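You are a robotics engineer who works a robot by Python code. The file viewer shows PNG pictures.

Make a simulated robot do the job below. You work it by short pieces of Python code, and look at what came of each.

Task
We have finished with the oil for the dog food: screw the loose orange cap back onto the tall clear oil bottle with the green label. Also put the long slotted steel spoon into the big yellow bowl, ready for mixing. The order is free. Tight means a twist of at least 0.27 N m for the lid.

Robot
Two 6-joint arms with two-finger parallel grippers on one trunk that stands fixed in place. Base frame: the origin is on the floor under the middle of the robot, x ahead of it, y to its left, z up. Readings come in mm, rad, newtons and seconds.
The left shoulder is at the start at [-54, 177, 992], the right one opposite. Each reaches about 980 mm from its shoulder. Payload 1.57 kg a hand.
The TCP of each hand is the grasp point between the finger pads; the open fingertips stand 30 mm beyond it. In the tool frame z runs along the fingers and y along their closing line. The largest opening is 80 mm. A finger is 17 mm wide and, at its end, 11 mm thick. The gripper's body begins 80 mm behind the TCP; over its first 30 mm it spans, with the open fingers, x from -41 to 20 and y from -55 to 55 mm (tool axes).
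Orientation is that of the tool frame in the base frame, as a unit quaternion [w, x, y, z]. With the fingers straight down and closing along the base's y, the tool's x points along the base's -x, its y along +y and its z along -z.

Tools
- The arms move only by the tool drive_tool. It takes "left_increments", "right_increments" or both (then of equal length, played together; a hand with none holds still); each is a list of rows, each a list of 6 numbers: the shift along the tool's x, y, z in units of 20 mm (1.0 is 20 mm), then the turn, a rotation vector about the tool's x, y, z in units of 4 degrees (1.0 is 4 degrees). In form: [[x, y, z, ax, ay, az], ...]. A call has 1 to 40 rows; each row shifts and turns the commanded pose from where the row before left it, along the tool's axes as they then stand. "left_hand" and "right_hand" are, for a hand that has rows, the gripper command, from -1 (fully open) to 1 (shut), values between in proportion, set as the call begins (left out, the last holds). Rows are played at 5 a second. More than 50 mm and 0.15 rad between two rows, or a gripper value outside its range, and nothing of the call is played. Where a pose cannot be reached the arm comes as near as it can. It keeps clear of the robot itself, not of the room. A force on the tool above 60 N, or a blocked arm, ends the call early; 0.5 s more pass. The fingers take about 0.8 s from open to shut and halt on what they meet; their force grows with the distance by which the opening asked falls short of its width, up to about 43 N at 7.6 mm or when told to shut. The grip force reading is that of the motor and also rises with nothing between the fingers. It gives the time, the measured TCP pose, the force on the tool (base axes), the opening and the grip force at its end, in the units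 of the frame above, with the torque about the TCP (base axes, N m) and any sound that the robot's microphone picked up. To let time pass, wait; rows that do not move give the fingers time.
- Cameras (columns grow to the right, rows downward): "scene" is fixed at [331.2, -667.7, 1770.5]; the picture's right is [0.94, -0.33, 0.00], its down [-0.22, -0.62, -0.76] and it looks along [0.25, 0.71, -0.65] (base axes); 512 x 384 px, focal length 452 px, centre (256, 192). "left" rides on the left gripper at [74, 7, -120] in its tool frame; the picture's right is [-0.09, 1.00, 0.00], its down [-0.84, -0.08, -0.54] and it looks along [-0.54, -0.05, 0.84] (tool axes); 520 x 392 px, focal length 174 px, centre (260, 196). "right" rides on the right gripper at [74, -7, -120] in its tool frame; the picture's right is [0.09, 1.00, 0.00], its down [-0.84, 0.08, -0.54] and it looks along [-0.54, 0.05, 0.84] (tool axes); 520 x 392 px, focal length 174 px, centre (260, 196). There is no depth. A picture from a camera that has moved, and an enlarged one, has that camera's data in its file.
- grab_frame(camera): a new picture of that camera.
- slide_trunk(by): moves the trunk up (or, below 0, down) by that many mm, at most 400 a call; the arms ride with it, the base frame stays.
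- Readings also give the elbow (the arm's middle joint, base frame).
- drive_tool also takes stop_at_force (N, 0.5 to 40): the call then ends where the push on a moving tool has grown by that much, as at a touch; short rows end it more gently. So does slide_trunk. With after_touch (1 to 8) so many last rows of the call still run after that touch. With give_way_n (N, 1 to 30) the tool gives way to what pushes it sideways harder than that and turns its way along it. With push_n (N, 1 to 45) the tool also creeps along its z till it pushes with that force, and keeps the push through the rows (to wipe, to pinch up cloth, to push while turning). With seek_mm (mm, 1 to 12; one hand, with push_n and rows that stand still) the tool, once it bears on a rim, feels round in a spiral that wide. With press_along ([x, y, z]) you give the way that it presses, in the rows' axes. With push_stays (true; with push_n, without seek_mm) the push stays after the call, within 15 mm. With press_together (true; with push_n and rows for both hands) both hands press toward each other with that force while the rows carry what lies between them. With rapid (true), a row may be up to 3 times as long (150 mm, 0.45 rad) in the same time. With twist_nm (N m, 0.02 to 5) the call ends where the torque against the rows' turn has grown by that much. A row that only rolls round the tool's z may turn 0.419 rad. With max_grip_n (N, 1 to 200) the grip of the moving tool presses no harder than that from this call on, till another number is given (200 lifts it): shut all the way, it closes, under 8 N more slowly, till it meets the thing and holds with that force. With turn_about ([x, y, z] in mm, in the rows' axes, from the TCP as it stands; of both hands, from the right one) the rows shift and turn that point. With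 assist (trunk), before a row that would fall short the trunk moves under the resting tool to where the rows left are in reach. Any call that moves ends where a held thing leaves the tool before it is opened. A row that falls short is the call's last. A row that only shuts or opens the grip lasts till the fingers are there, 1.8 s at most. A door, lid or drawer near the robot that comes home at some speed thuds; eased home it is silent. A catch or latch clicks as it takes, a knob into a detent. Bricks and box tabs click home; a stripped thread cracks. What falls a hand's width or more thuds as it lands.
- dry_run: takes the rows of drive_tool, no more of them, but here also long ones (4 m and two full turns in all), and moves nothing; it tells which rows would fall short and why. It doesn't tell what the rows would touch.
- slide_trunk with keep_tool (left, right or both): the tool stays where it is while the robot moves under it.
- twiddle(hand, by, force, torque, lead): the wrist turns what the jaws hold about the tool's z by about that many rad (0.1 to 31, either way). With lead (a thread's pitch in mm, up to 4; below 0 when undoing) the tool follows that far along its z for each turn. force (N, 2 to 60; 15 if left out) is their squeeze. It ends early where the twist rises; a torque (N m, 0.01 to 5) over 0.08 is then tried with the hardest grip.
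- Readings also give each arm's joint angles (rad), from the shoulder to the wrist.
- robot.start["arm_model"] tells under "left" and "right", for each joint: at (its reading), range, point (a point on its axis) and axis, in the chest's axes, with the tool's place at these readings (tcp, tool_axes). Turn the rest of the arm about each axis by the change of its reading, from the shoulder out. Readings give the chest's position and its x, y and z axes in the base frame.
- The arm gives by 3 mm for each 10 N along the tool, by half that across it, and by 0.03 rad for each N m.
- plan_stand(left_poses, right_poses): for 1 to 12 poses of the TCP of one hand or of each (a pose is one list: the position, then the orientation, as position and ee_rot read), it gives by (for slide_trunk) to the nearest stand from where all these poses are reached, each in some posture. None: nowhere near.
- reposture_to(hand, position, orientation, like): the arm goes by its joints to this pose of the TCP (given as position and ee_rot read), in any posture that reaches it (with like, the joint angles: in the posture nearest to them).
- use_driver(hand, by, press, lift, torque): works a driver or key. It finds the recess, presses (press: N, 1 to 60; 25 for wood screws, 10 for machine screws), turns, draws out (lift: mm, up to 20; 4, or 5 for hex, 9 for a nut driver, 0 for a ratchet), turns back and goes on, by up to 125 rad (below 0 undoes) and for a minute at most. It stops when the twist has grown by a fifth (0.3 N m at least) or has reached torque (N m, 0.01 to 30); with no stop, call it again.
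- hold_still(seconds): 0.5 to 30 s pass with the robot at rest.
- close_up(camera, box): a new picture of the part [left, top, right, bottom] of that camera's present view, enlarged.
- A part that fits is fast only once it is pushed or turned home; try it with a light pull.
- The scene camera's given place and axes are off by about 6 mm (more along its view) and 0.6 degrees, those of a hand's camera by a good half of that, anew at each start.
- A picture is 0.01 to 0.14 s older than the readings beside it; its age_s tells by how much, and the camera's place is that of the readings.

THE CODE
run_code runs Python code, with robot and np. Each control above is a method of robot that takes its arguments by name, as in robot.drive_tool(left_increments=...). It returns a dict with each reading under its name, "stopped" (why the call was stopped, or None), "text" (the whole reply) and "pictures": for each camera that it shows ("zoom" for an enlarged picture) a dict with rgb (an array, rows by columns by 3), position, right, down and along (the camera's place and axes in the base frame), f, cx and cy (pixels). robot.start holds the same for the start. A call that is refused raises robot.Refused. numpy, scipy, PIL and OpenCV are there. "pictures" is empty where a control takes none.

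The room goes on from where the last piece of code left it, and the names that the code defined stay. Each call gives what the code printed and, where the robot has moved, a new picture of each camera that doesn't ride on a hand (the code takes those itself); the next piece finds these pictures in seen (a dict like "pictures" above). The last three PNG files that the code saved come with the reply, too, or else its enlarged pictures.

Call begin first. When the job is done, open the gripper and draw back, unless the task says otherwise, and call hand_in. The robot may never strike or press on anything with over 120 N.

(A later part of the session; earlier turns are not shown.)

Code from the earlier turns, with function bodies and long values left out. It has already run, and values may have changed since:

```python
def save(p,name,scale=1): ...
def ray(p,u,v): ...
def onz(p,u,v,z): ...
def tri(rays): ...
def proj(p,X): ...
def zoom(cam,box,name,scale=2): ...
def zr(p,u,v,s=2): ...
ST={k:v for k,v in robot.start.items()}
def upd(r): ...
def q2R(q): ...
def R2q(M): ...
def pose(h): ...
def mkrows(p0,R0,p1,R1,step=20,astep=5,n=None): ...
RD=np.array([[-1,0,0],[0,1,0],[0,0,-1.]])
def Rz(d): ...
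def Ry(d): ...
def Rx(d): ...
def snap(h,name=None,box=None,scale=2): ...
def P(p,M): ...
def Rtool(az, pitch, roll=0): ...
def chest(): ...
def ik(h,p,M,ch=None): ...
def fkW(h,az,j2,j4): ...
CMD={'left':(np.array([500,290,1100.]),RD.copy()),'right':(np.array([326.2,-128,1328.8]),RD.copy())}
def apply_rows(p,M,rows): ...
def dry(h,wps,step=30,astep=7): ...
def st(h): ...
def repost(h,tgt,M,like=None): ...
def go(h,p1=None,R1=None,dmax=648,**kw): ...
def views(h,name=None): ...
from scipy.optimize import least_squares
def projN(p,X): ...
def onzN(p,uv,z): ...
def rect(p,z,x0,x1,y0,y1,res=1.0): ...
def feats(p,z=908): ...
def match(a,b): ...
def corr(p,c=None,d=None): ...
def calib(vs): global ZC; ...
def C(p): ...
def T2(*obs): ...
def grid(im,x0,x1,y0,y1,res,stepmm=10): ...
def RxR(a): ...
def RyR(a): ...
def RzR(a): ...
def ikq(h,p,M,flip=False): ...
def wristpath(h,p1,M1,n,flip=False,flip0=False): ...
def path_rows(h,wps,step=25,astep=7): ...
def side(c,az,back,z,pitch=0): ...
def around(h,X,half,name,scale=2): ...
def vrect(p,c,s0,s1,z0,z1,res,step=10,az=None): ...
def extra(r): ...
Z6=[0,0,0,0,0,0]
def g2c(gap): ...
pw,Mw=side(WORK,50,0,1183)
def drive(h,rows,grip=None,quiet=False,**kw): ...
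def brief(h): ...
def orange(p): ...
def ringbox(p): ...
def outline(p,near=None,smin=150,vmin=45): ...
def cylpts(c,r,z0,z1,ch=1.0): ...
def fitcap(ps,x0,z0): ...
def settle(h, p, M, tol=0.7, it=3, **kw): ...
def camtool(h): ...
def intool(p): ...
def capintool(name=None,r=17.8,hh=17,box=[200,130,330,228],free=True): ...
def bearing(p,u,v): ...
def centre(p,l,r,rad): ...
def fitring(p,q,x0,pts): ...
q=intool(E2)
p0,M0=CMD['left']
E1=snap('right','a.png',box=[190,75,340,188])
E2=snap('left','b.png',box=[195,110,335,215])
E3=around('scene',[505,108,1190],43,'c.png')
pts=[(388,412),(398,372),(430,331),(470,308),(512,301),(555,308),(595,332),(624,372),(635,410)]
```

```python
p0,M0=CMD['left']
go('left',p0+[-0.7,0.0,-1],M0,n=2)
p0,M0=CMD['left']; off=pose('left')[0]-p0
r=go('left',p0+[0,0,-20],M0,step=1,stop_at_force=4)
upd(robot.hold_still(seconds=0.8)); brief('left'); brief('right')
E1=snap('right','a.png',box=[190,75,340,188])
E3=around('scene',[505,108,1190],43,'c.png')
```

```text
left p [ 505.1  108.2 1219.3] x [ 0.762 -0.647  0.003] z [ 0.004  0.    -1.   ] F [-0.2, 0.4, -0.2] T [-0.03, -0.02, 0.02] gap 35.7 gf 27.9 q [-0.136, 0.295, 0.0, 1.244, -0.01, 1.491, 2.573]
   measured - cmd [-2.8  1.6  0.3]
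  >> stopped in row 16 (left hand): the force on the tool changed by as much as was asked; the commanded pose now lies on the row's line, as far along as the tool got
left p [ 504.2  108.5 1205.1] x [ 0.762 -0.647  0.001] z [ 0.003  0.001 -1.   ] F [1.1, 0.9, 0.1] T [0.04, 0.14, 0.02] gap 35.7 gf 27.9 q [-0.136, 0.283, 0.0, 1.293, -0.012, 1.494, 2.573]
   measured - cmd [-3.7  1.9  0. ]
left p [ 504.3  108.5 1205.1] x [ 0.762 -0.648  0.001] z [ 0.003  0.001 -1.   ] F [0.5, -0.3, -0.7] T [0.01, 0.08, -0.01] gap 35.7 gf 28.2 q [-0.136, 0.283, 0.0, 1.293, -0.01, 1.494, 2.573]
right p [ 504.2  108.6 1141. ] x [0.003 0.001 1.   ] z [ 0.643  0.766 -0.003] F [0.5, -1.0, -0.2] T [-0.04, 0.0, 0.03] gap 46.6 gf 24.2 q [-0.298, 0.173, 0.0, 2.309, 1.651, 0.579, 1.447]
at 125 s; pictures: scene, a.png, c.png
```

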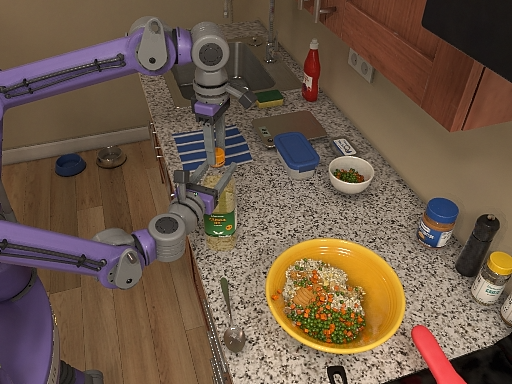

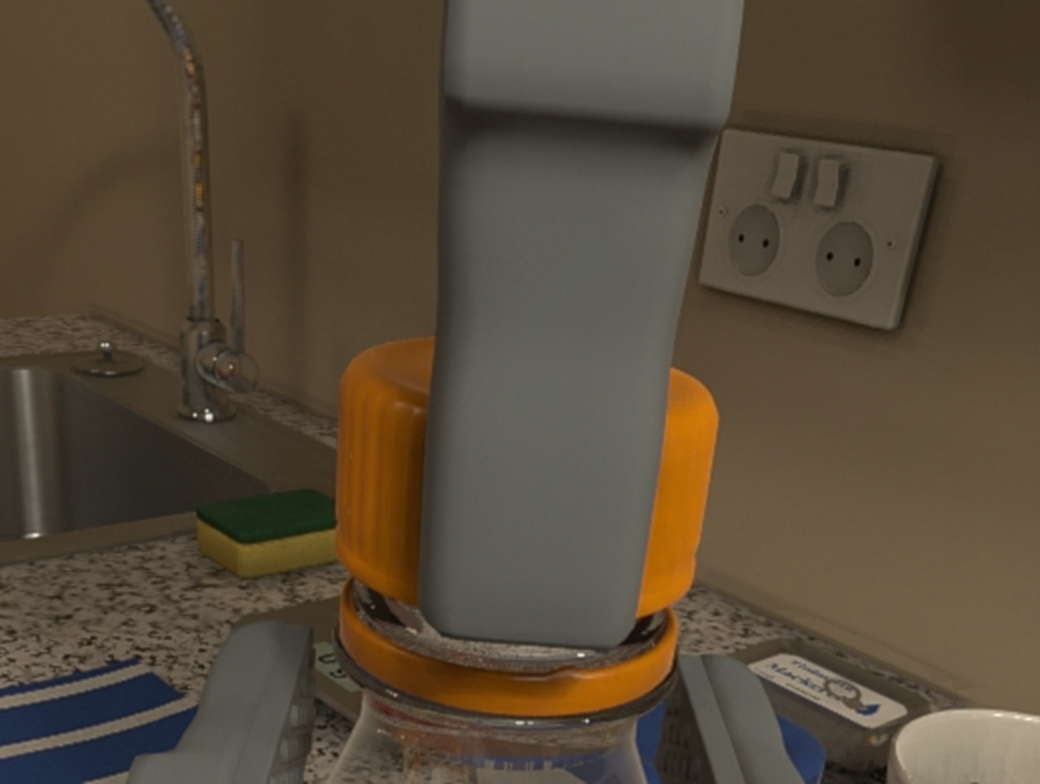

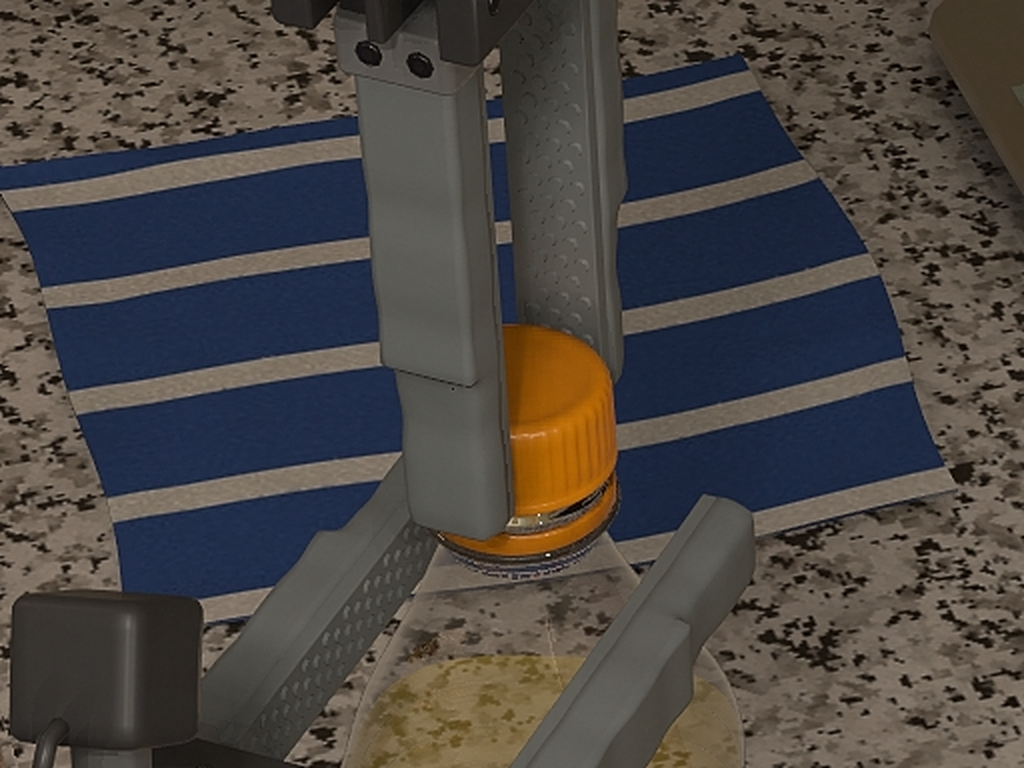

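```python
TURN=0
def turn(deg,per=8,**kw):
    global TURN
    j0=ST['left_joint angles'][6]
    n=int(round(abs(deg)/per))
    r=drive('left',[[0,0,0,0,0,np.sign(deg)*per/4]]*n+[Z6]*0,**kw)
    TURN+=np.degrees(j0-ST['left_joint angles'][6]); print('   turned so far',round(TURN),'right F',ST['right_contact_force'],'T',ST['right_ft_torque'])
    return r
r=turn(96,push_n=5,twist_nm=0.2)
E1=snap('right','a.png',box=[190,75,340,188])
r=turn(88,push_n=5,twist_nm=0.2) if not r['stopped'] else r
E1=snap('right','b.png',box=[190,75,340,188])
```

```text
left p [ 504.1  109.5 1201.8] x [-0.722 -0.692 -0.003] z [ 0.004 -0.    -1.   ] F [-1.5, 0.6, 5.1] T [0.08, 0.13, 0.05] gap 35.7 gf 27.8 q [-0.134, 0.281, 0.0, 1.299, -0.009, 1.494, 0.899]
   turned so far 96 right F [3.9, -0.5, -0.5] T [0.05, 0.03, -0.02]
left p [ 503.9  109.6 1201.9] x [-0.717  0.697  0.002] z [ 0.002  0.004 -1.   ] F [-1.6, 1.7, 3.2] T [0.01, 0.08, 0.02] gap 35.7 gf 27.6 q [-0.136, 0.283, 0.0, 1.3, -0.01, 1.497, -0.635]
   turned so far 184 right F [2.6, -0.6, 0.3] T [-0.02, 0.01, 0.02]
at 130 s; pictures: scene, a.png, b.png
```

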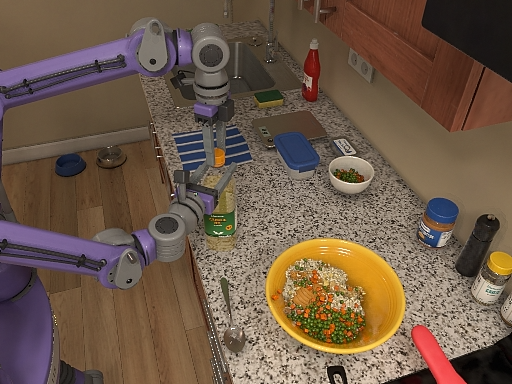

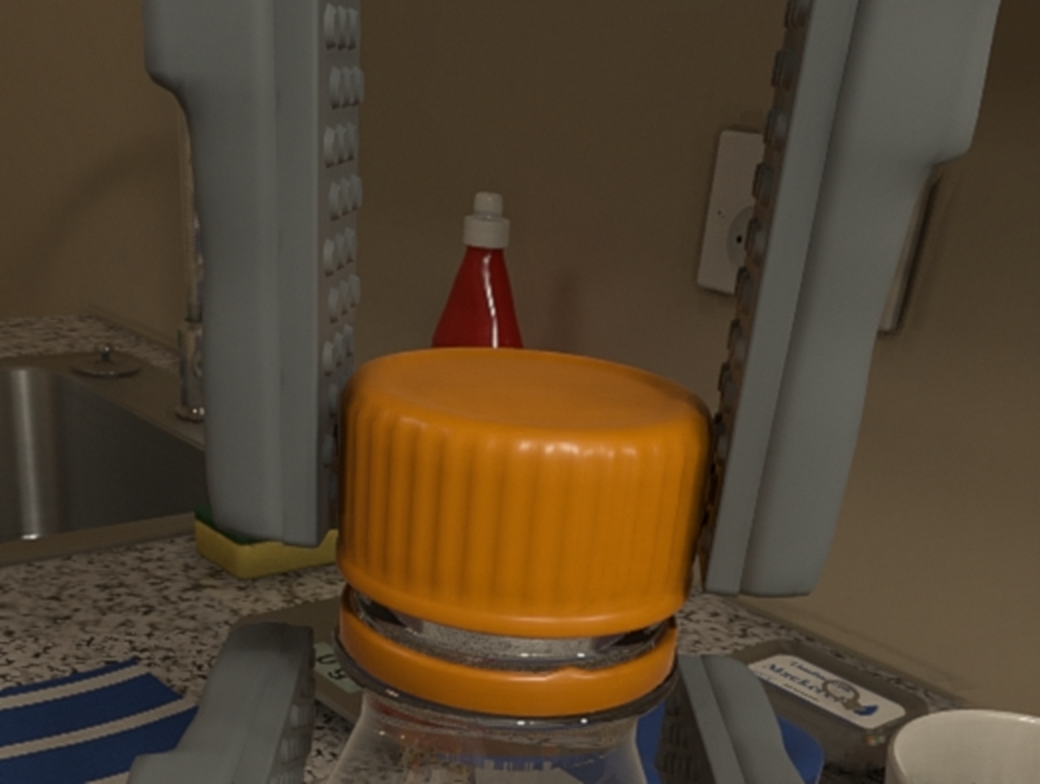

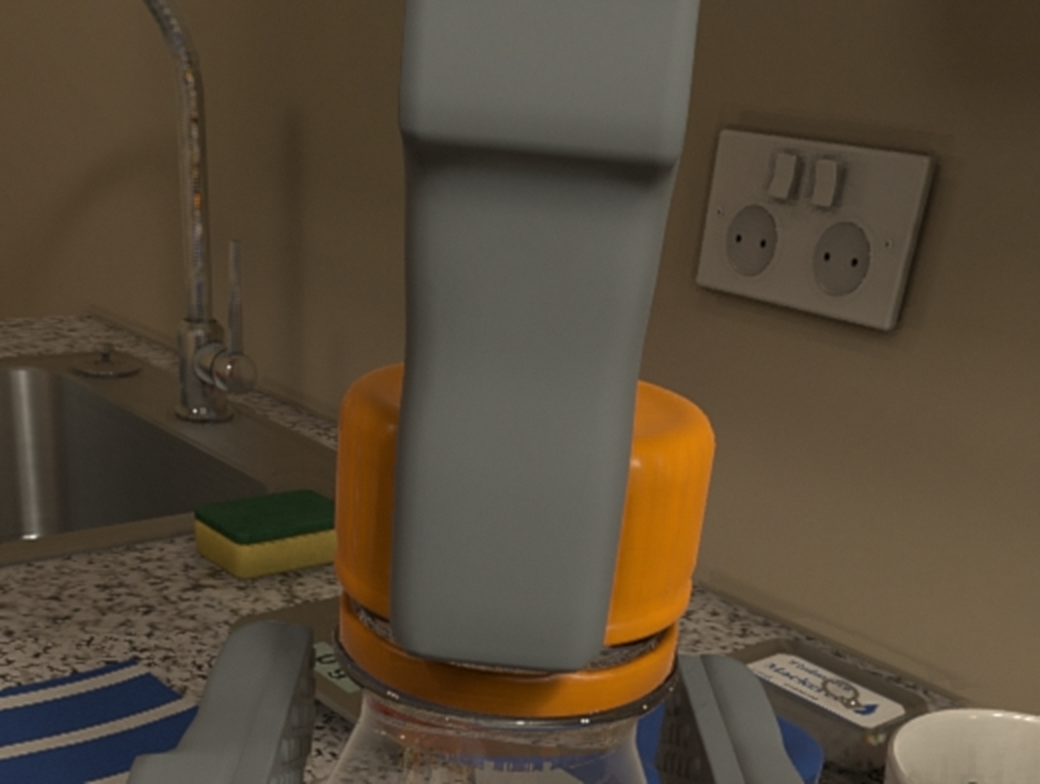

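```python
r=turn(124,per=4,push_n=5,twist_nm=0.2)
upd(robot.hold_still(seconds=0.8)); brief('left'); brief('right')
E1=snap('right','a.png',box=[190,75,340,188])
E3=around('scene',[505,108,1080],80,'c.png')
```

```text
>> stopped in row 19 (left hand): the torque grew by the amount asked; the commanded pose is now the measured one
left p [ 505.8  108.3 1200.9] x [0.421 0.907 0.   ] z [ 0.  0. -1.] F [-0.3, 1.0, 0.8] T [0.0, 0.08, -0.23] gap 35.7 gf 28.0 q [-0.134, 0.283, 0.0, 1.302, -0.01, 1.496, -1.871]
   turned so far 255 right F [1.9, -0.9, -0.1] T [0.01, 0.06, 0.25]
left p [ 505.6  108.2 1201. ] x [0.421 0.907 0.002] z [ 0.002  0.001 -1.   ] F [0.4, 0.9, -0.2] T [0.0, 0.09, -0.24] gap 35.7 gf 28.3 q [-0.136, 0.283, 0.0, 1.302, -0.01, 1.496, -1.869]
right p [ 504.1  106.5 1141.7] x [ 0.003 -0.     1.   ] z [ 0.639  0.769 -0.002] F [0.3, -0.2, -0.7] T [0.05, 0.05, 0.23] gap 45.3 gf 25.0 q [-0.297, 0.173, 0.0, 2.307, 1.651, 0.583, 1.449]
at 136 s; pictures: scene, a.png, c.png
```

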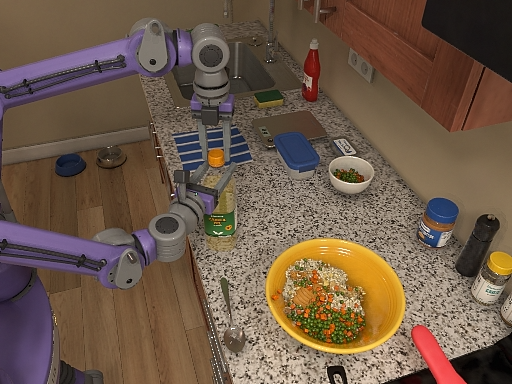

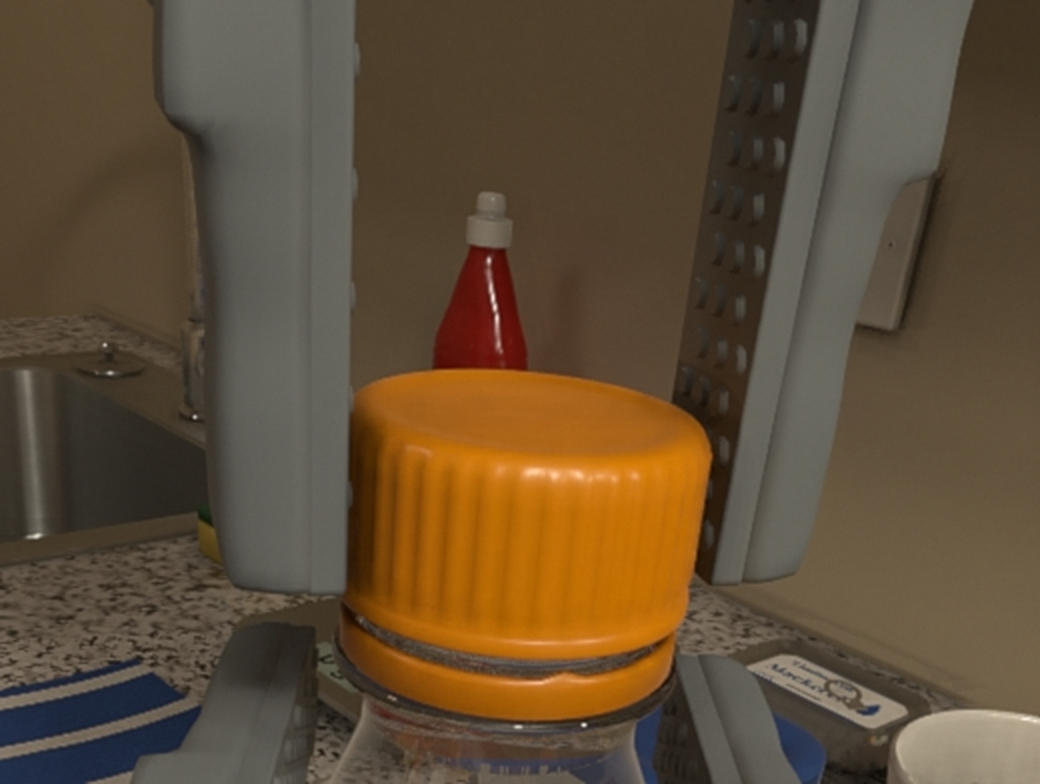

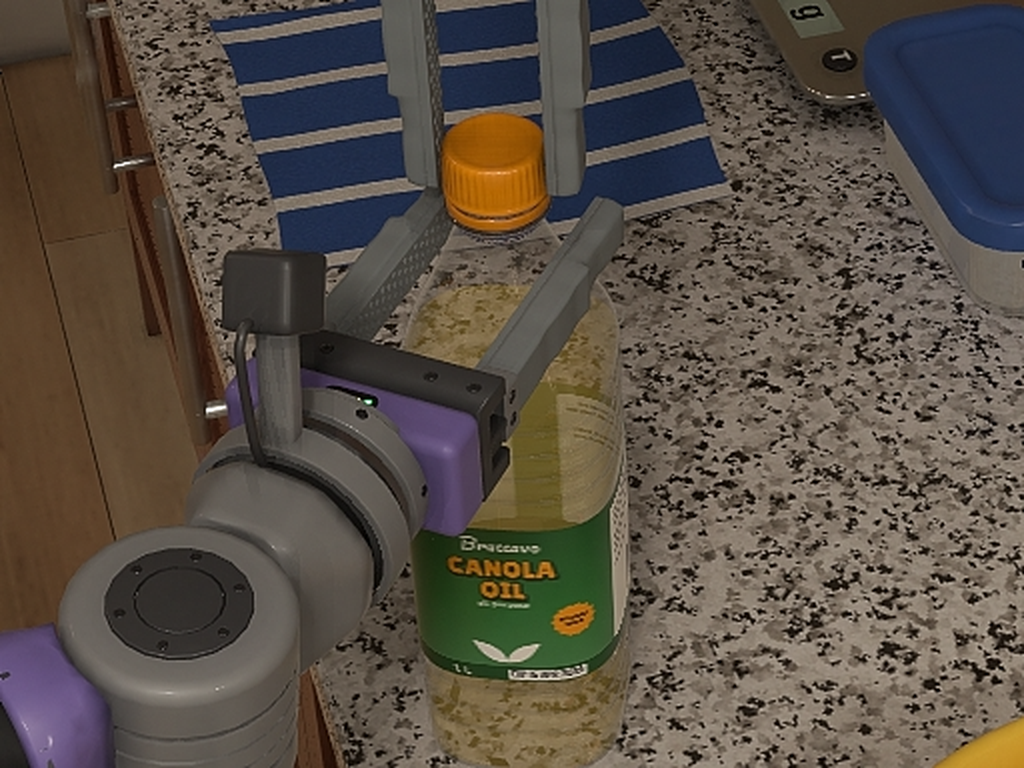

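```python
drive('right',[Z6]*4,grip=1,max_grip_n=34,quiet=True)
drive('left',[Z6]*4,grip=1,max_grip_n=38,quiet=True)
def tq():
    upd(robot.hold_still(seconds=0.8)); print('   Tz left',ST['left_ft_torque'][2],'right',ST['right_ft_torque'][2],'F',ST['left_contact_force'],'j7',ST['left_joint angles'][6],'gaps',ST['left_finger_gap'],ST['right_finger_gap']); return -ST['left_ft_torque'][2]
t=tq()
for i in range(8):
    r=drive('left',[[0,0,0.0005,0,0,0.25]]*2,quiet=True,twist_nm=0.2)
    t=tq()
    if t>=0.38: break
E1=snap('right','a.png',box=[190,75,340,188])
E3=around('scene',[505,108,1080],80,'c.png')
```

```text
Tz left -0.26 right 0.28 F [-0.6, 0.7, 0.2] j7 -1.859 gaps 35.6 45.3
   Tz left 0.24 right -0.22 F [0.7, -0.2, -0.4] j7 -1.892 gaps 35.6 44.6
   Tz left 0.29 right -0.16 F [1.8, 0.4, 0.2] j7 -1.929 gaps 35.6 44.6
   Tz left 0.31 right -0.22 F [-0.1, 0.1, 0.3] j7 -1.963 gaps 35.6 44.6
   Tz left 0.36 right -0.34 F [1.4, -1.5, -0.6] j7 -1.998 gaps 35.6 44.6
   Tz left 0.44 right -0.35 F [1.5, -1.0, -0.8] j7 -2.032 gaps 35.6 44.5
   Tz left 0.4 right -0.38 F [-1.0, -3.2, -0.1] j7 -2.066 gaps 35.6 44.5
   Tz left 0.46 right -0.42 F [0.8, 0.1, -3.7] j7 -2.1 gaps 35.6 44.6
   Tz left 0.45 right -0.4 F [0.8, -0.6, -0.4] j7 -2.133 gaps 35.6 44.3
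at 150 s; pictures: scene, a.png, c.png
```

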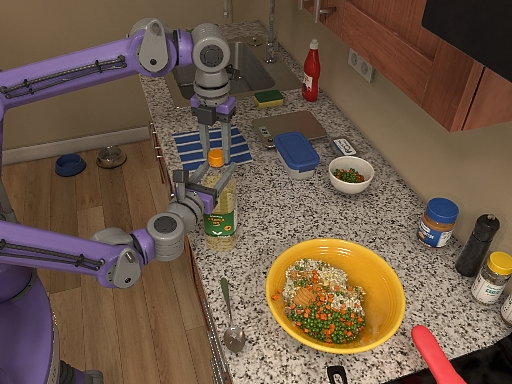

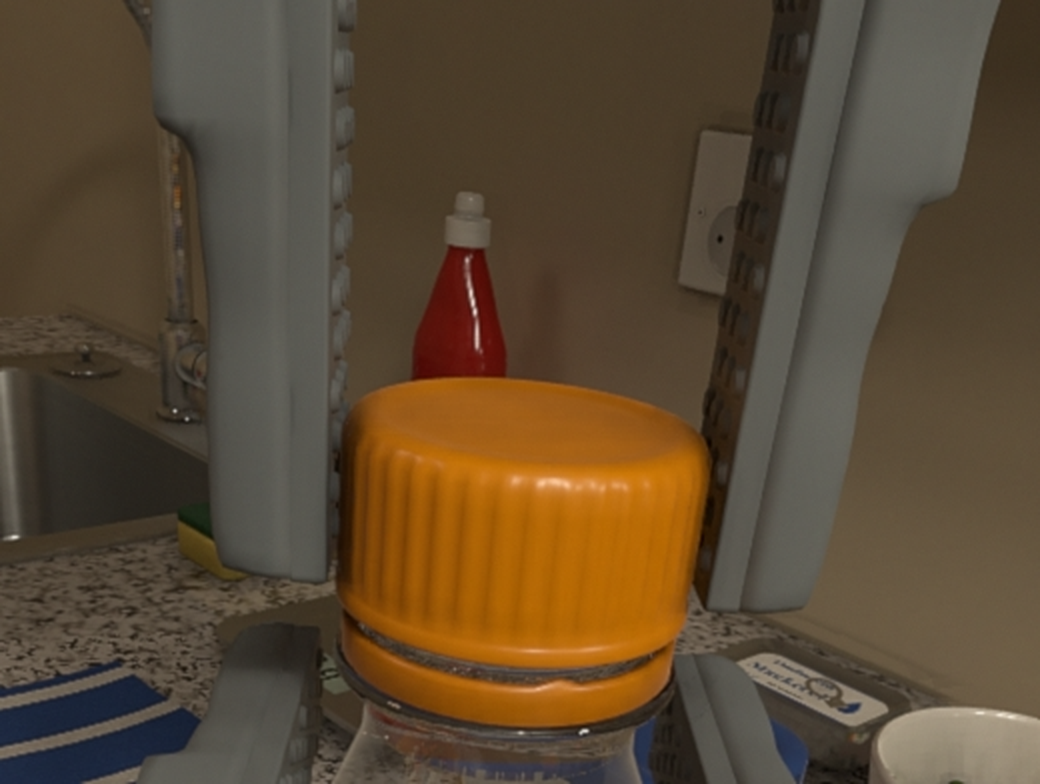

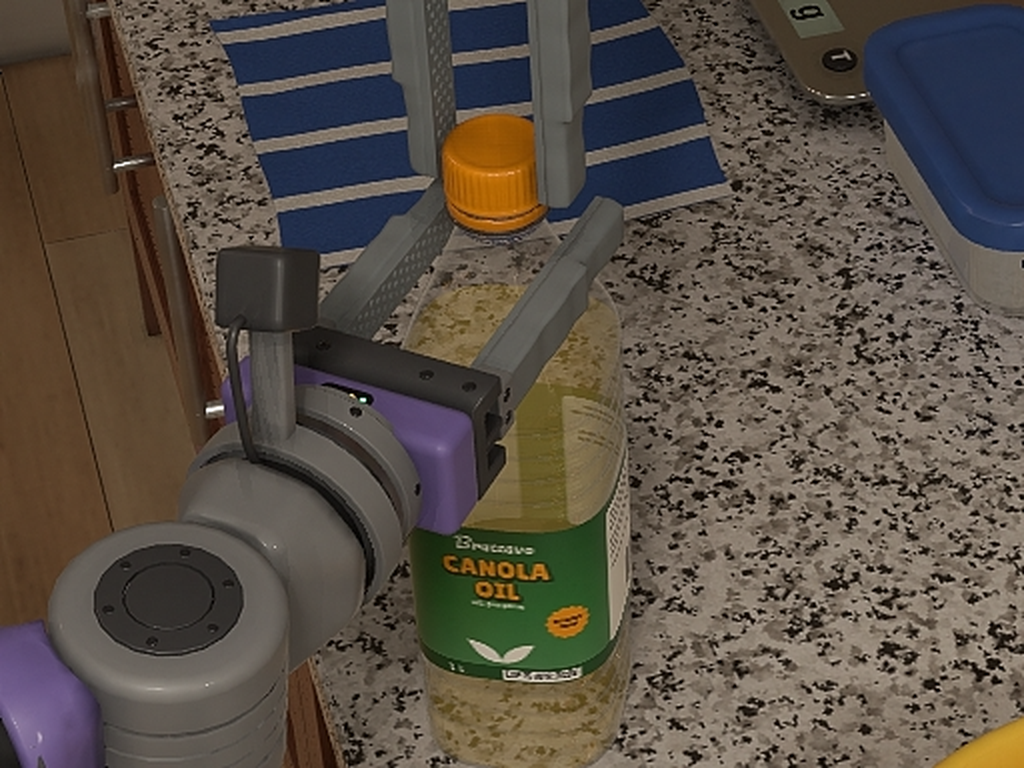

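```python
print(r['text'])
drive('left',[Z6]*4,grip=g2c(48)); tq()
drive('left',[Z6]*6,grip=1,max_grip_n=20); tq()
p0,M0=CMD['left']
for i in range(4):
    r=drive('left',[[0,0,-0.03,0,0,0]],quiet=True); upd(robot.hold_still(seconds=0.6))
    print('pull',ST['left_contact_force'],ST['right_contact_force'],ST['left_position'])
    if ST['left_contact_force'][2]<-4.5: break
E1=snap('right','a.png',box=[190,75,340,188])
drive('left',[Z6]*4,grip=g2c(60))
```

```text
time_s: 149.0
left_position: [504.3, 109.3, 1200.9]
left_ee_rot: [0.0, 0.906, 0.424, 0.001]
left_contact_force: [1.6, -0.5, -0.3]
left_ft_torque: [-0.03, -0.03, 0.5]
left_finger_gap: 35.6
left_grip_force: 34.2
left_joint angles: [-0.136, 0.284, 0.0, 1.302, -0.01, 1.497, -2.129]
left_elbow: [97.2, 161.9, 1365.1]
right_position: [504.7, 107.2, 1143.0]
right_ee_rot: [-0.294, 0.643, 0.294, 0.643]
right_contact_force: [-0.2, 0.7, 2.8]
right_ft_torque: [-0.01, 0.0, -0.38]
right_finger_gap: 44.4
right_grip_force: 30.2
right_joint angles: [-0.304, 0.168, 0.0, 2.307, 1.656, 0.559, 1.442]
right_elbow: [59.0, -157.8, 1379.4]
left joints allow a turn about the tool's z of: [0.873, -5.061]
trunk travel left (down, up): [-324.0, 3.0]
chest position: [-50.8, 0.3, 1048.7]
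chest axes: [[0.9973, 0.0, -0.0737], [0.0, 1.0, -0.0001], [0.0737, 0.0001, 0.9973]]
stops so far: 1
left p [ 504.   109.1 1200.9] x [0.649 0.761 0.   ] z [ 0.  0. -1.] F [-0.1, -0.3, -0.4] T [0.02, 0.0, 0.03] gap 47.4 gf 0.0 q [-0.136, 0.284, 0.0, 1.302, -0.01, 1.497, -2.142]
   Tz left -0.04 right -0.06 F [0.6, 0.6, 0.4] j7 -2.142 gaps 47.4 44.3
left p [ 503.9  109.5 1201.2] x [0.648 0.762 0.001] z [ 0.003 -0.001 -1.   ] F [0.5, -1.0, 0.5] T [-0.03, -0.02, 0.03] gap 36.0 gf 20.6 q [-0.136, 0.283, 0.0, 1.302, -0.01, 1.496, -2.142]
   Tz left 0.01 right -0.04 F [0.5, 0.2, 0.4] j7 -2.14 gaps 36.0 44.3
pull [-0.1, 0.7, -3.6] [0.0, -1.7, 4.1] [504.1, 109.4, 1201.2]
pull [-0.4, 0.9, -3.2] [1.0, -0.1, 4.7] [504.1, 109.4, 1201.3]
pull [-0.4, 0.0, -4.7] [0.3, -0.3, 5.0] [504.3, 109.5, 1201.3]
left p [ 505.   107.4 1199.9] x [0.648 0.762 0.001] z [ 0.003 -0.001 -1.   ] F [0.4, 0.4, -0.4] T [-0.01, 0.0, -0.01] gap 59.8 gf 0.1 q [-0.136, 0.284, 0.0, 1.304, -0.01, 1.496, -2.14]
   measured - cmd [-0.8 -0.9 -2.6]
at 161 s; pictures: scene, a.png
```

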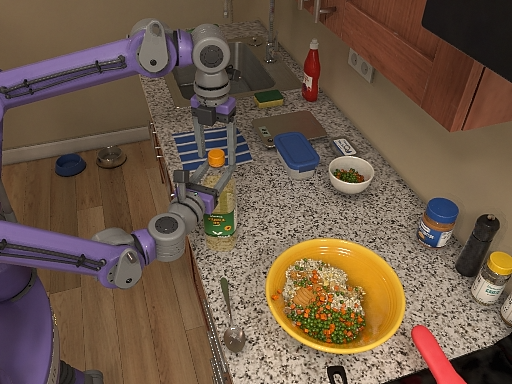

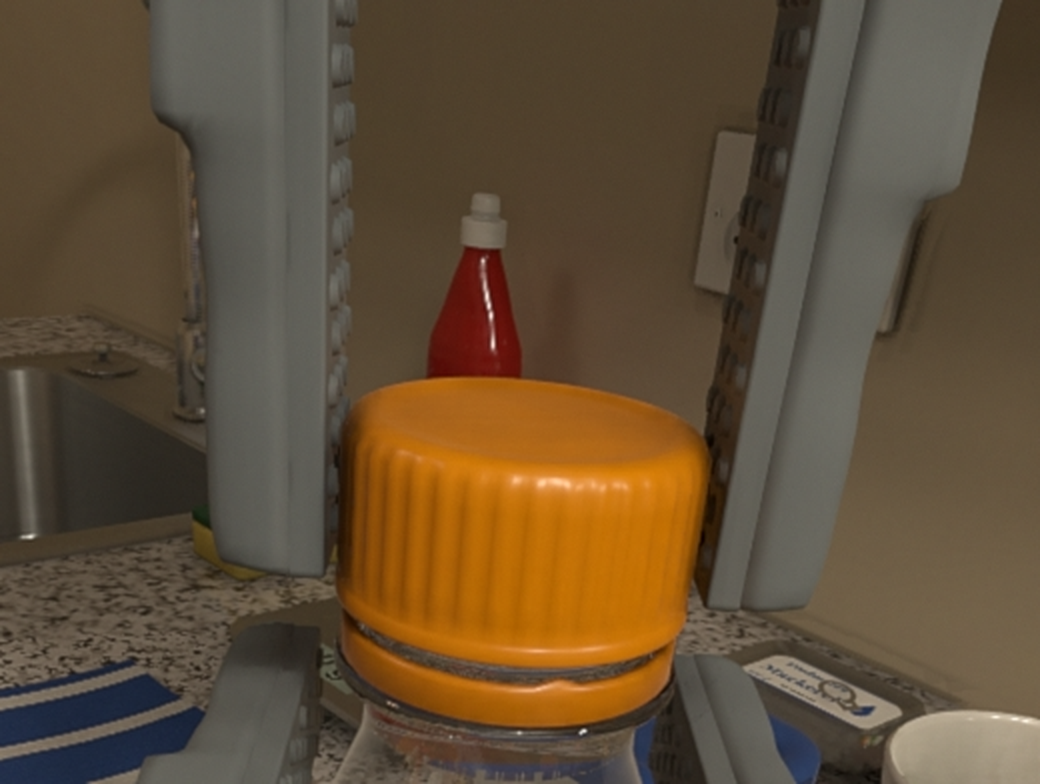

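```python
p0,M0=CMD['left']
go('left',p0+[0,0,45],M0,step=10,grip=-1)
go('left',[450,300,1240],M0,step=20)
go('left',[450,300,1240],RD,astep=7)
drive('right',[Z6]*4,grip=g2c(62))
print(CMD['right'][0])
go('right',[505,108,1158],Mw,step=5)
upd(robot.hold_still(seconds=0.6))
N5=snap('right','a.png',box=[160,110,360,260])
```

```text
left p [ 504.7  109.7 1249.8] x [0.648 0.762 0.001] z [ 0.003 -0.001 -1.   ] F [-0.4, 0.2, 0.4] T [0.01, 0.03, -0.01] gap 79.9 gf 0.1 q [-0.136, 0.33, 0.0, 1.127, -0.01, 1.496, -2.14]
   measured - cmd [-1.1  1.4  2.3]
left p [ 445.5  299.8 1239.1] x [ 0.648  0.762 -0.001] z [ 0.001 -0.002 -1.   ] F [-0.8, 0.4, 0.6] T [-0.04, 0.0, 0.02] gap 79.9 gf 0.0 q [0.278, 0.159, 0.0, 1.222, 0.023, 1.497, -2.555]
   measured - cmd [-4.5 -0.2 -0.9]
left p [ 445.4  300.3 1240.7] x [-1.    -0.01  -0.006] z [ 0.006  0.002 -1.   ] F [0.2, 0.7, 0.2] T [0.01, 0.01, 0.01] gap 79.9 gf 0.0 q [0.274, 0.157, 0.0, 1.218, 0.019, 1.494, -0.265]
   measured - cmd [-4.6  0.3  0.7]
right p [ 504.5  107.4 1143.1] x [0.002 0.002 1.   ] z [ 0.642  0.767 -0.003] F [-0.6, 0.1, -0.3] T [-0.01, -0.03, 0.0] gap 62.2 gf 0.0 q [-0.298, 0.169, 0.0, 2.304, 1.653, 0.578, 1.445]
[ 505.  108. 1141.]
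right p [ 504.1  108.  1157.7] x [0.001 0.001 1.   ] z [ 0.642  0.767 -0.001] F [-0.6, -0.1, 0.1] T [0.0, 0.0, 0.01] gap 62.2 gf 0.0 q [-0.298, 0.131, 0.0, 2.246, 1.651, 0.578, 1.447]
at 172 s; pictures: scene, a.png
```

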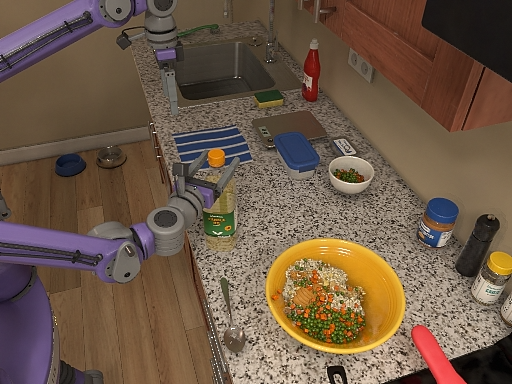

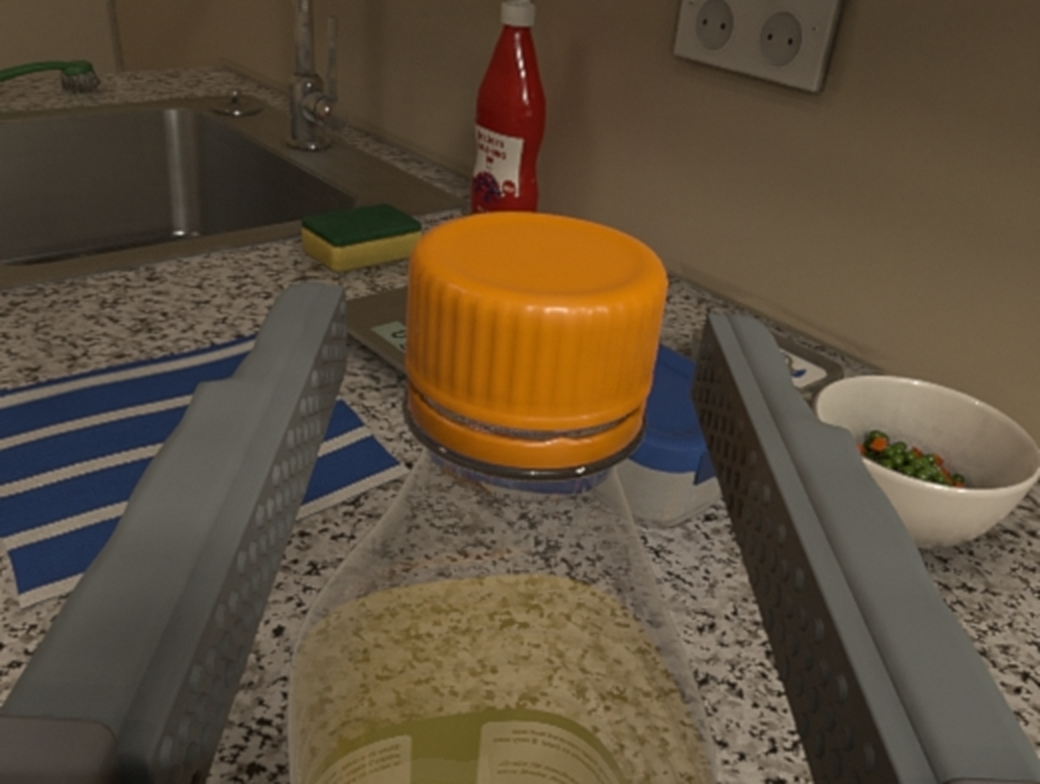

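```python
go('right',[505,108,1157],Mw,n=2,grip=g2c(44))
drive('right',[Z6]*8,grip=1,max_grip_n=6)
drive('right',[Z6]*5,grip=1,max_grip_n=200)
go('right',[505,108,1165],Mw,step=2)
upd(robot.hold_still(seconds=1.0)); brief('right')
N6=snap('right','a.png',box=[160,110,360,260])
```

```text
right p [ 504.1  107.9 1157.6] x [0.001 0.002 1.   ] z [ 0.641  0.767 -0.002] F [0.6, -1.2, 1.1] T [0.01, -0.02, 0.02] gap 44.2 gf 0.1 q [-0.298, 0.131, 0.0, 2.248, 1.653, 0.578, 1.445]
right p [ 504.   107.9 1157.6] x [0.001 0.004 1.   ] z [ 0.643  0.766 -0.004] F [0.0, -0.6, -0.2] T [0.01, -0.01, 0.01] gap 32.0 gf 5.5 q [-0.298, 0.131, 0.0, 2.246, 1.653, 0.579, 1.445]
right p [ 504.3  108.2 1157.7] x [0.005 0.004 1.   ] z [ 0.648  0.761 -0.006] F [1.2, 0.3, 0.7] T [-0.06, 0.08, -0.06] gap 30.4 gf 43.3 q [-0.304, 0.127, 0.0, 2.244, 1.649, 0.565, 1.45]
right p [ 505.3  107.4 1165.4] x [0.003 0.003 1.   ] z [ 0.646  0.763 -0.004] F [-0.4, -0.9, -8.1] T [-0.03, 0.02, 0.0] gap 30.4 gf 42.9 q [-0.302, 0.112, 0.0, 2.218, 1.653, 0.567, 1.445]
right p [ 505.2  107.5 1165.4] x [0.005 0.002 1.   ] z [ 0.647  0.762 -0.005] F [0.0, 0.5, -8.9] T [0.0, 0.03, 0.0] gap 30.4 gf 43.6 q [-0.304, 0.112, 0.0, 2.218, 1.653, 0.567, 1.447]
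at 180 s; pictures: scene, a.png
```

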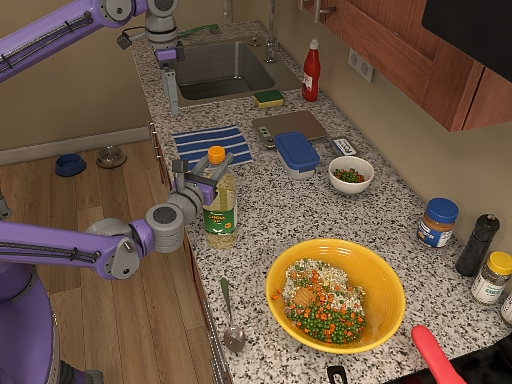

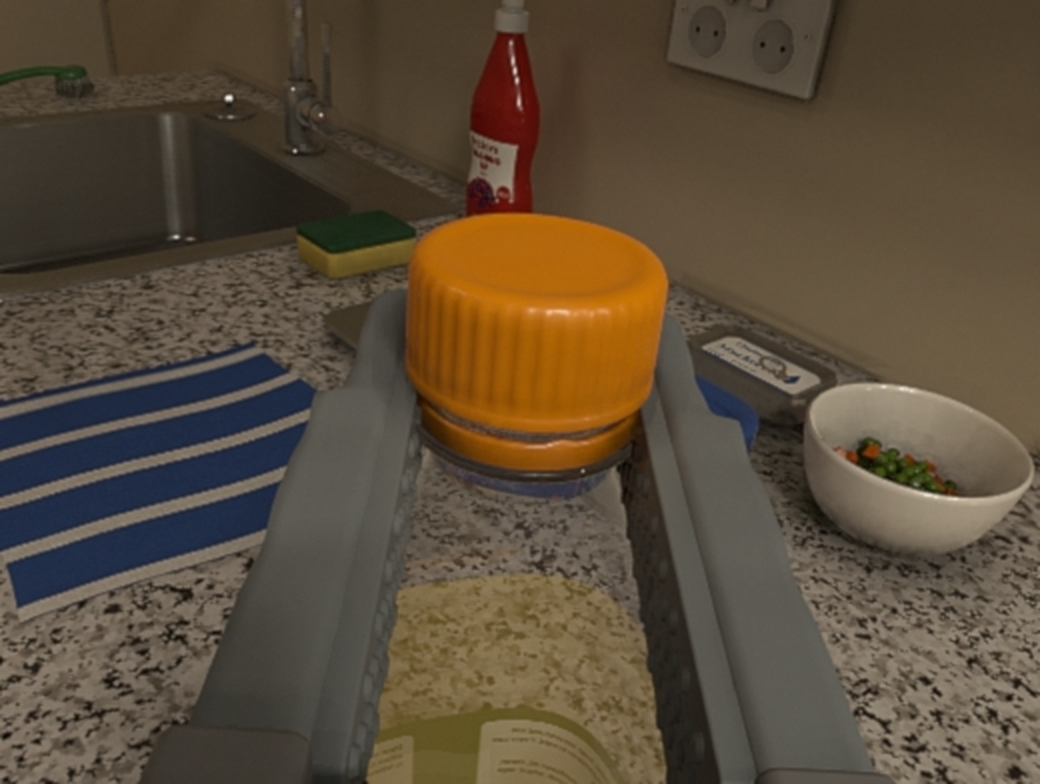

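```python
Mb=Rtool(54,0)
go('right',[505,108,1172],Mw,step=3,quiet=True)
go('right',[599.5,119,1172],Mb,step=6)
upd(robot.hold_still(seconds=0.8))
r=go('right',[599.5,119,1152],Mb,step=1.2,stop_at_force=7)
upd(robot.hold_still(seconds=0.8)); brief('right')
```

```text
right p [ 599.   119.8 1173. ] x [0.003 0.004 1.   ] z [ 0.59   0.807 -0.005] F [-0.1, 0.0, -8.8] T [-0.03, -0.02, 0.0] gap 30.4 gf 42.9 q [-0.241, 0.353, 0.0, 2.091, 1.63, 0.703, 1.464]
  >> stopped in row 14 (right hand): the force on the tool changed by as much as was asked; the commanded pose now lies on the row's line, as far along as the tool got
right p [ 599.5  117.4 1159.3] x [0.001 0.004 1.   ] z [ 0.588  0.809 -0.004] F [1.3, -0.4, -4.1] T [-0.03, 0.04, 0.03] gap 30.4 gf 42.8 q [-0.237, 0.377, 0.0, 2.131, 1.63, 0.705, 1.464]
right p [ 599.3  117.9 1159.5] x [0.003 0.004 1.   ] z [ 0.59   0.807 -0.005] F [0.3, -0.4, -9.8] T [-0.01, 0.01, 0.01] gap 30.4 gf 42.9 q [-0.239, 0.375, 0.0, 2.129, 1.63, 0.705, 1.464]
at 189 s; pictures: scene
```

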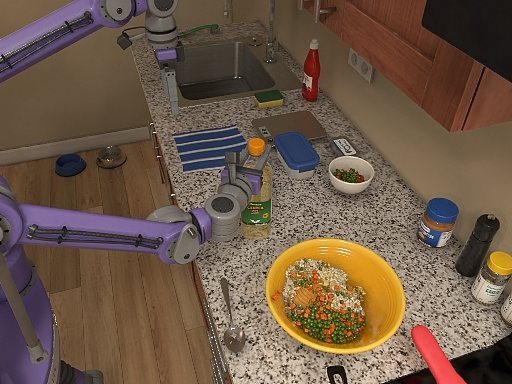

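```python
for i in range(5):
    p0,M0=CMD['right']; go('right',p0+[0,0,-0.9],M0,n=1,quiet=True); upd(robot.hold_still(seconds=0.5)); print(ST['right_contact_force'],ST['right_position'])
    if ST['right_contact_force'][2]>-3: break
drive('right',[Z6]*4,grip=g2c(42))
drive('right',[Z6]*3,grip=-1)
p0,M0=CMD['right']
go('right',p0-M0[:,2]*150+[0,0,15],M0,step=12)
F1=snap('right','a.png',box=[130,60,390,256])
F2=snap('scene','b.png',box=[215,130,300,245])
```

```text
[0.3, -0.8, 0.0] [599.0, 118.4, 1157.6]
right p [ 598.7  119.  1157.7] x [0.003 0.003 1.   ] z [ 0.589  0.808 -0.004] F [0.0, 0.3, 0.2] T [0.01, 0.03, -0.03] gap 42.5 gf 0.1 q [-0.239, 0.377, 0.0, 2.131, 1.63, 0.703, 1.466]
right p [ 598.8  118.9 1157.6] x [0.002 0.003 1.   ] z [ 0.587  0.81  -0.003] F [-0.3, -0.3, 0.6] T [-0.01, -0.01, -0.01] gap 79.9 gf 0.1 q [-0.239, 0.377, 0.0, 2.131, 1.63, 0.703, 1.466]
right p [ 510.4   -1.2 1174.7] x [0.003 0.003 1.   ] z [ 0.589  0.808 -0.004] F [-1.1, 1.3, -0.7] T [-0.05, 0.01, -0.02] gap 79.9 gf 0.0 q [0.009, 0.094, 0.0, 2.183, 1.618, 0.951, 1.485]
at 197 s; pictures: scene, a.png, b.png
```

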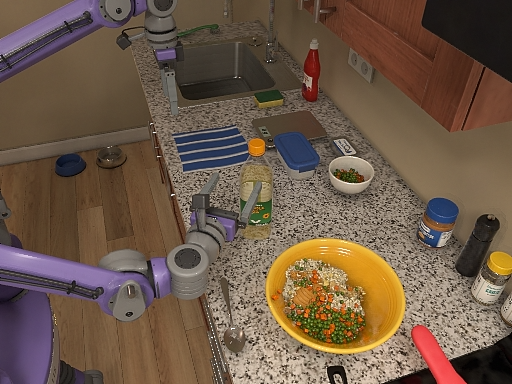

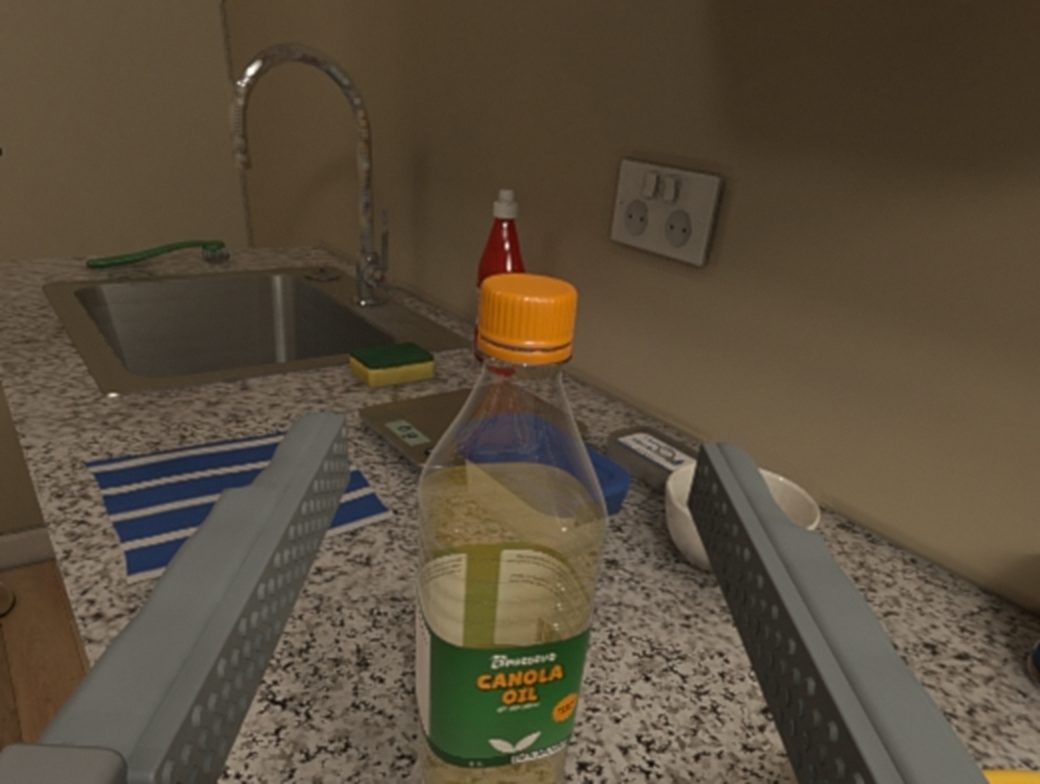

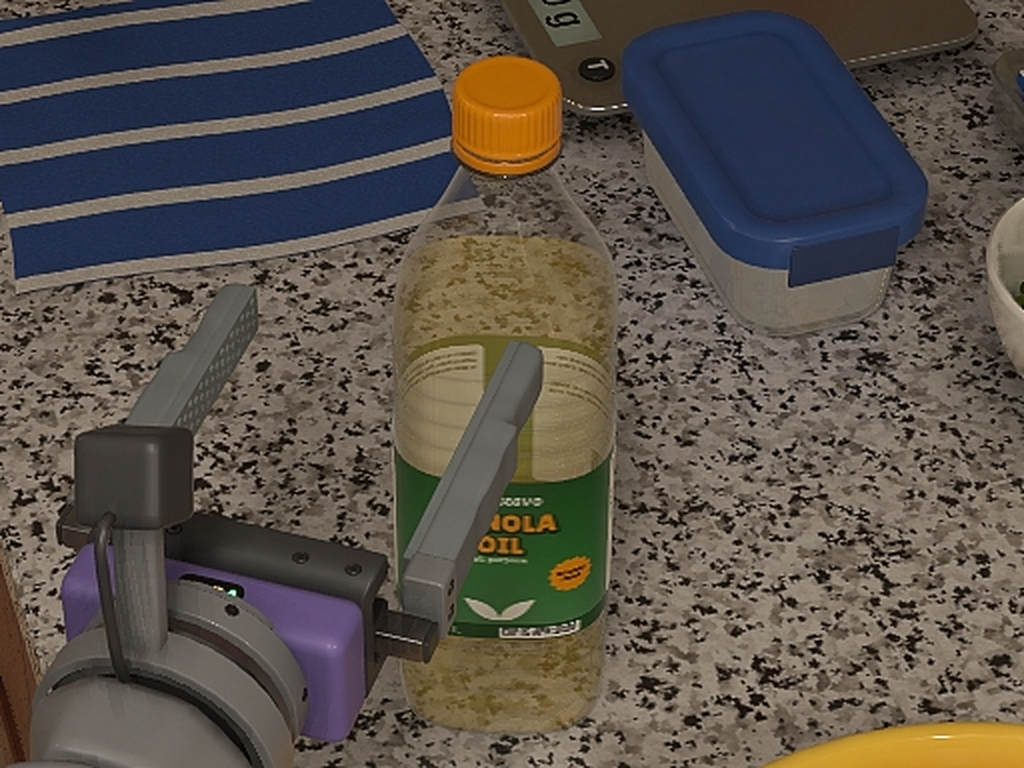

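```python
tgt=np.array([455,-110,1130.])
p0,M0=CMD['right']
go('right',p0+[-50,-50,60],M0,step=15,quiet=True)
wp=wristpath('right',tgt,RD,28)
for p,M in wp[::3]: print(p.round(0),M[:,2].round(2),M[:,0].round(2),ik('right',p,M)['D'],ik('right',p,M)['j4'])
rows=path_rows('right',wp); rr=robot.dry_run(right_increments=rows); print(len(rows),rr['text'])
if 'every row is in reach' in rr['text']:
    drive('right',rows)
    G1=views('right','a.png'); save(G1[0],'b.png',2)
```

```text
wrist angles [1.62 1.1  1.49] -> [-0.01  1.5   0.15]
[ 460.  -44. 1227.] [ 0.56  0.83 -0.05] [-0.03  0.08  1.  ] 328 1.969
[ 455.  -25. 1205.] [ 0.48  0.85 -0.2 ] [-0.15  0.31  0.94] 345 1.926
[ 449.  -14. 1184.] [ 0.39  0.85 -0.36] [-0.29  0.48  0.83] 362 1.884
[ 444.  -10. 1164.] [ 0.31  0.81 -0.51] [-0.44  0.59  0.68] 380 1.842
[ 440.  -14. 1146.] [ 0.23  0.73 -0.64] [-0.59  0.63  0.5 ] 398 1.8
[ 438.  -24. 1132.] [ 0.16  0.62 -0.76] [-0.73  0.6   0.33] 416 1.757
[ 438.  -40. 1123.] [ 0.1   0.49 -0.86] [-0.85  0.5   0.19] 435 1.715
[ 441.  -61. 1119.] [ 0.06  0.34 -0.94] [-0.93  0.36  0.07] 453 1.671
[ 447.  -84. 1121.] [ 0.02  0.17 -0.98] [-0.98  0.18  0.01] 472 1.626
[ 455. -110. 1130.] [ 0.  0. -1.] [-1.  0.  0.] 492 1.58
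28 every row is in reach
right p [ 454.  -111.  1131.4] x [-1.    -0.002  0.006] z [-0.006  0.004 -1.   ] F [-0.4, 0.1, -0.4] T [0.02, 0.01, 0.02] gap 79.9 gf 0.0 q [-0.143, 0.119, 0.0, 1.571, -0.007, 1.501, 0.143]
at 205 s; pictures: scene, a.png, b.png
```

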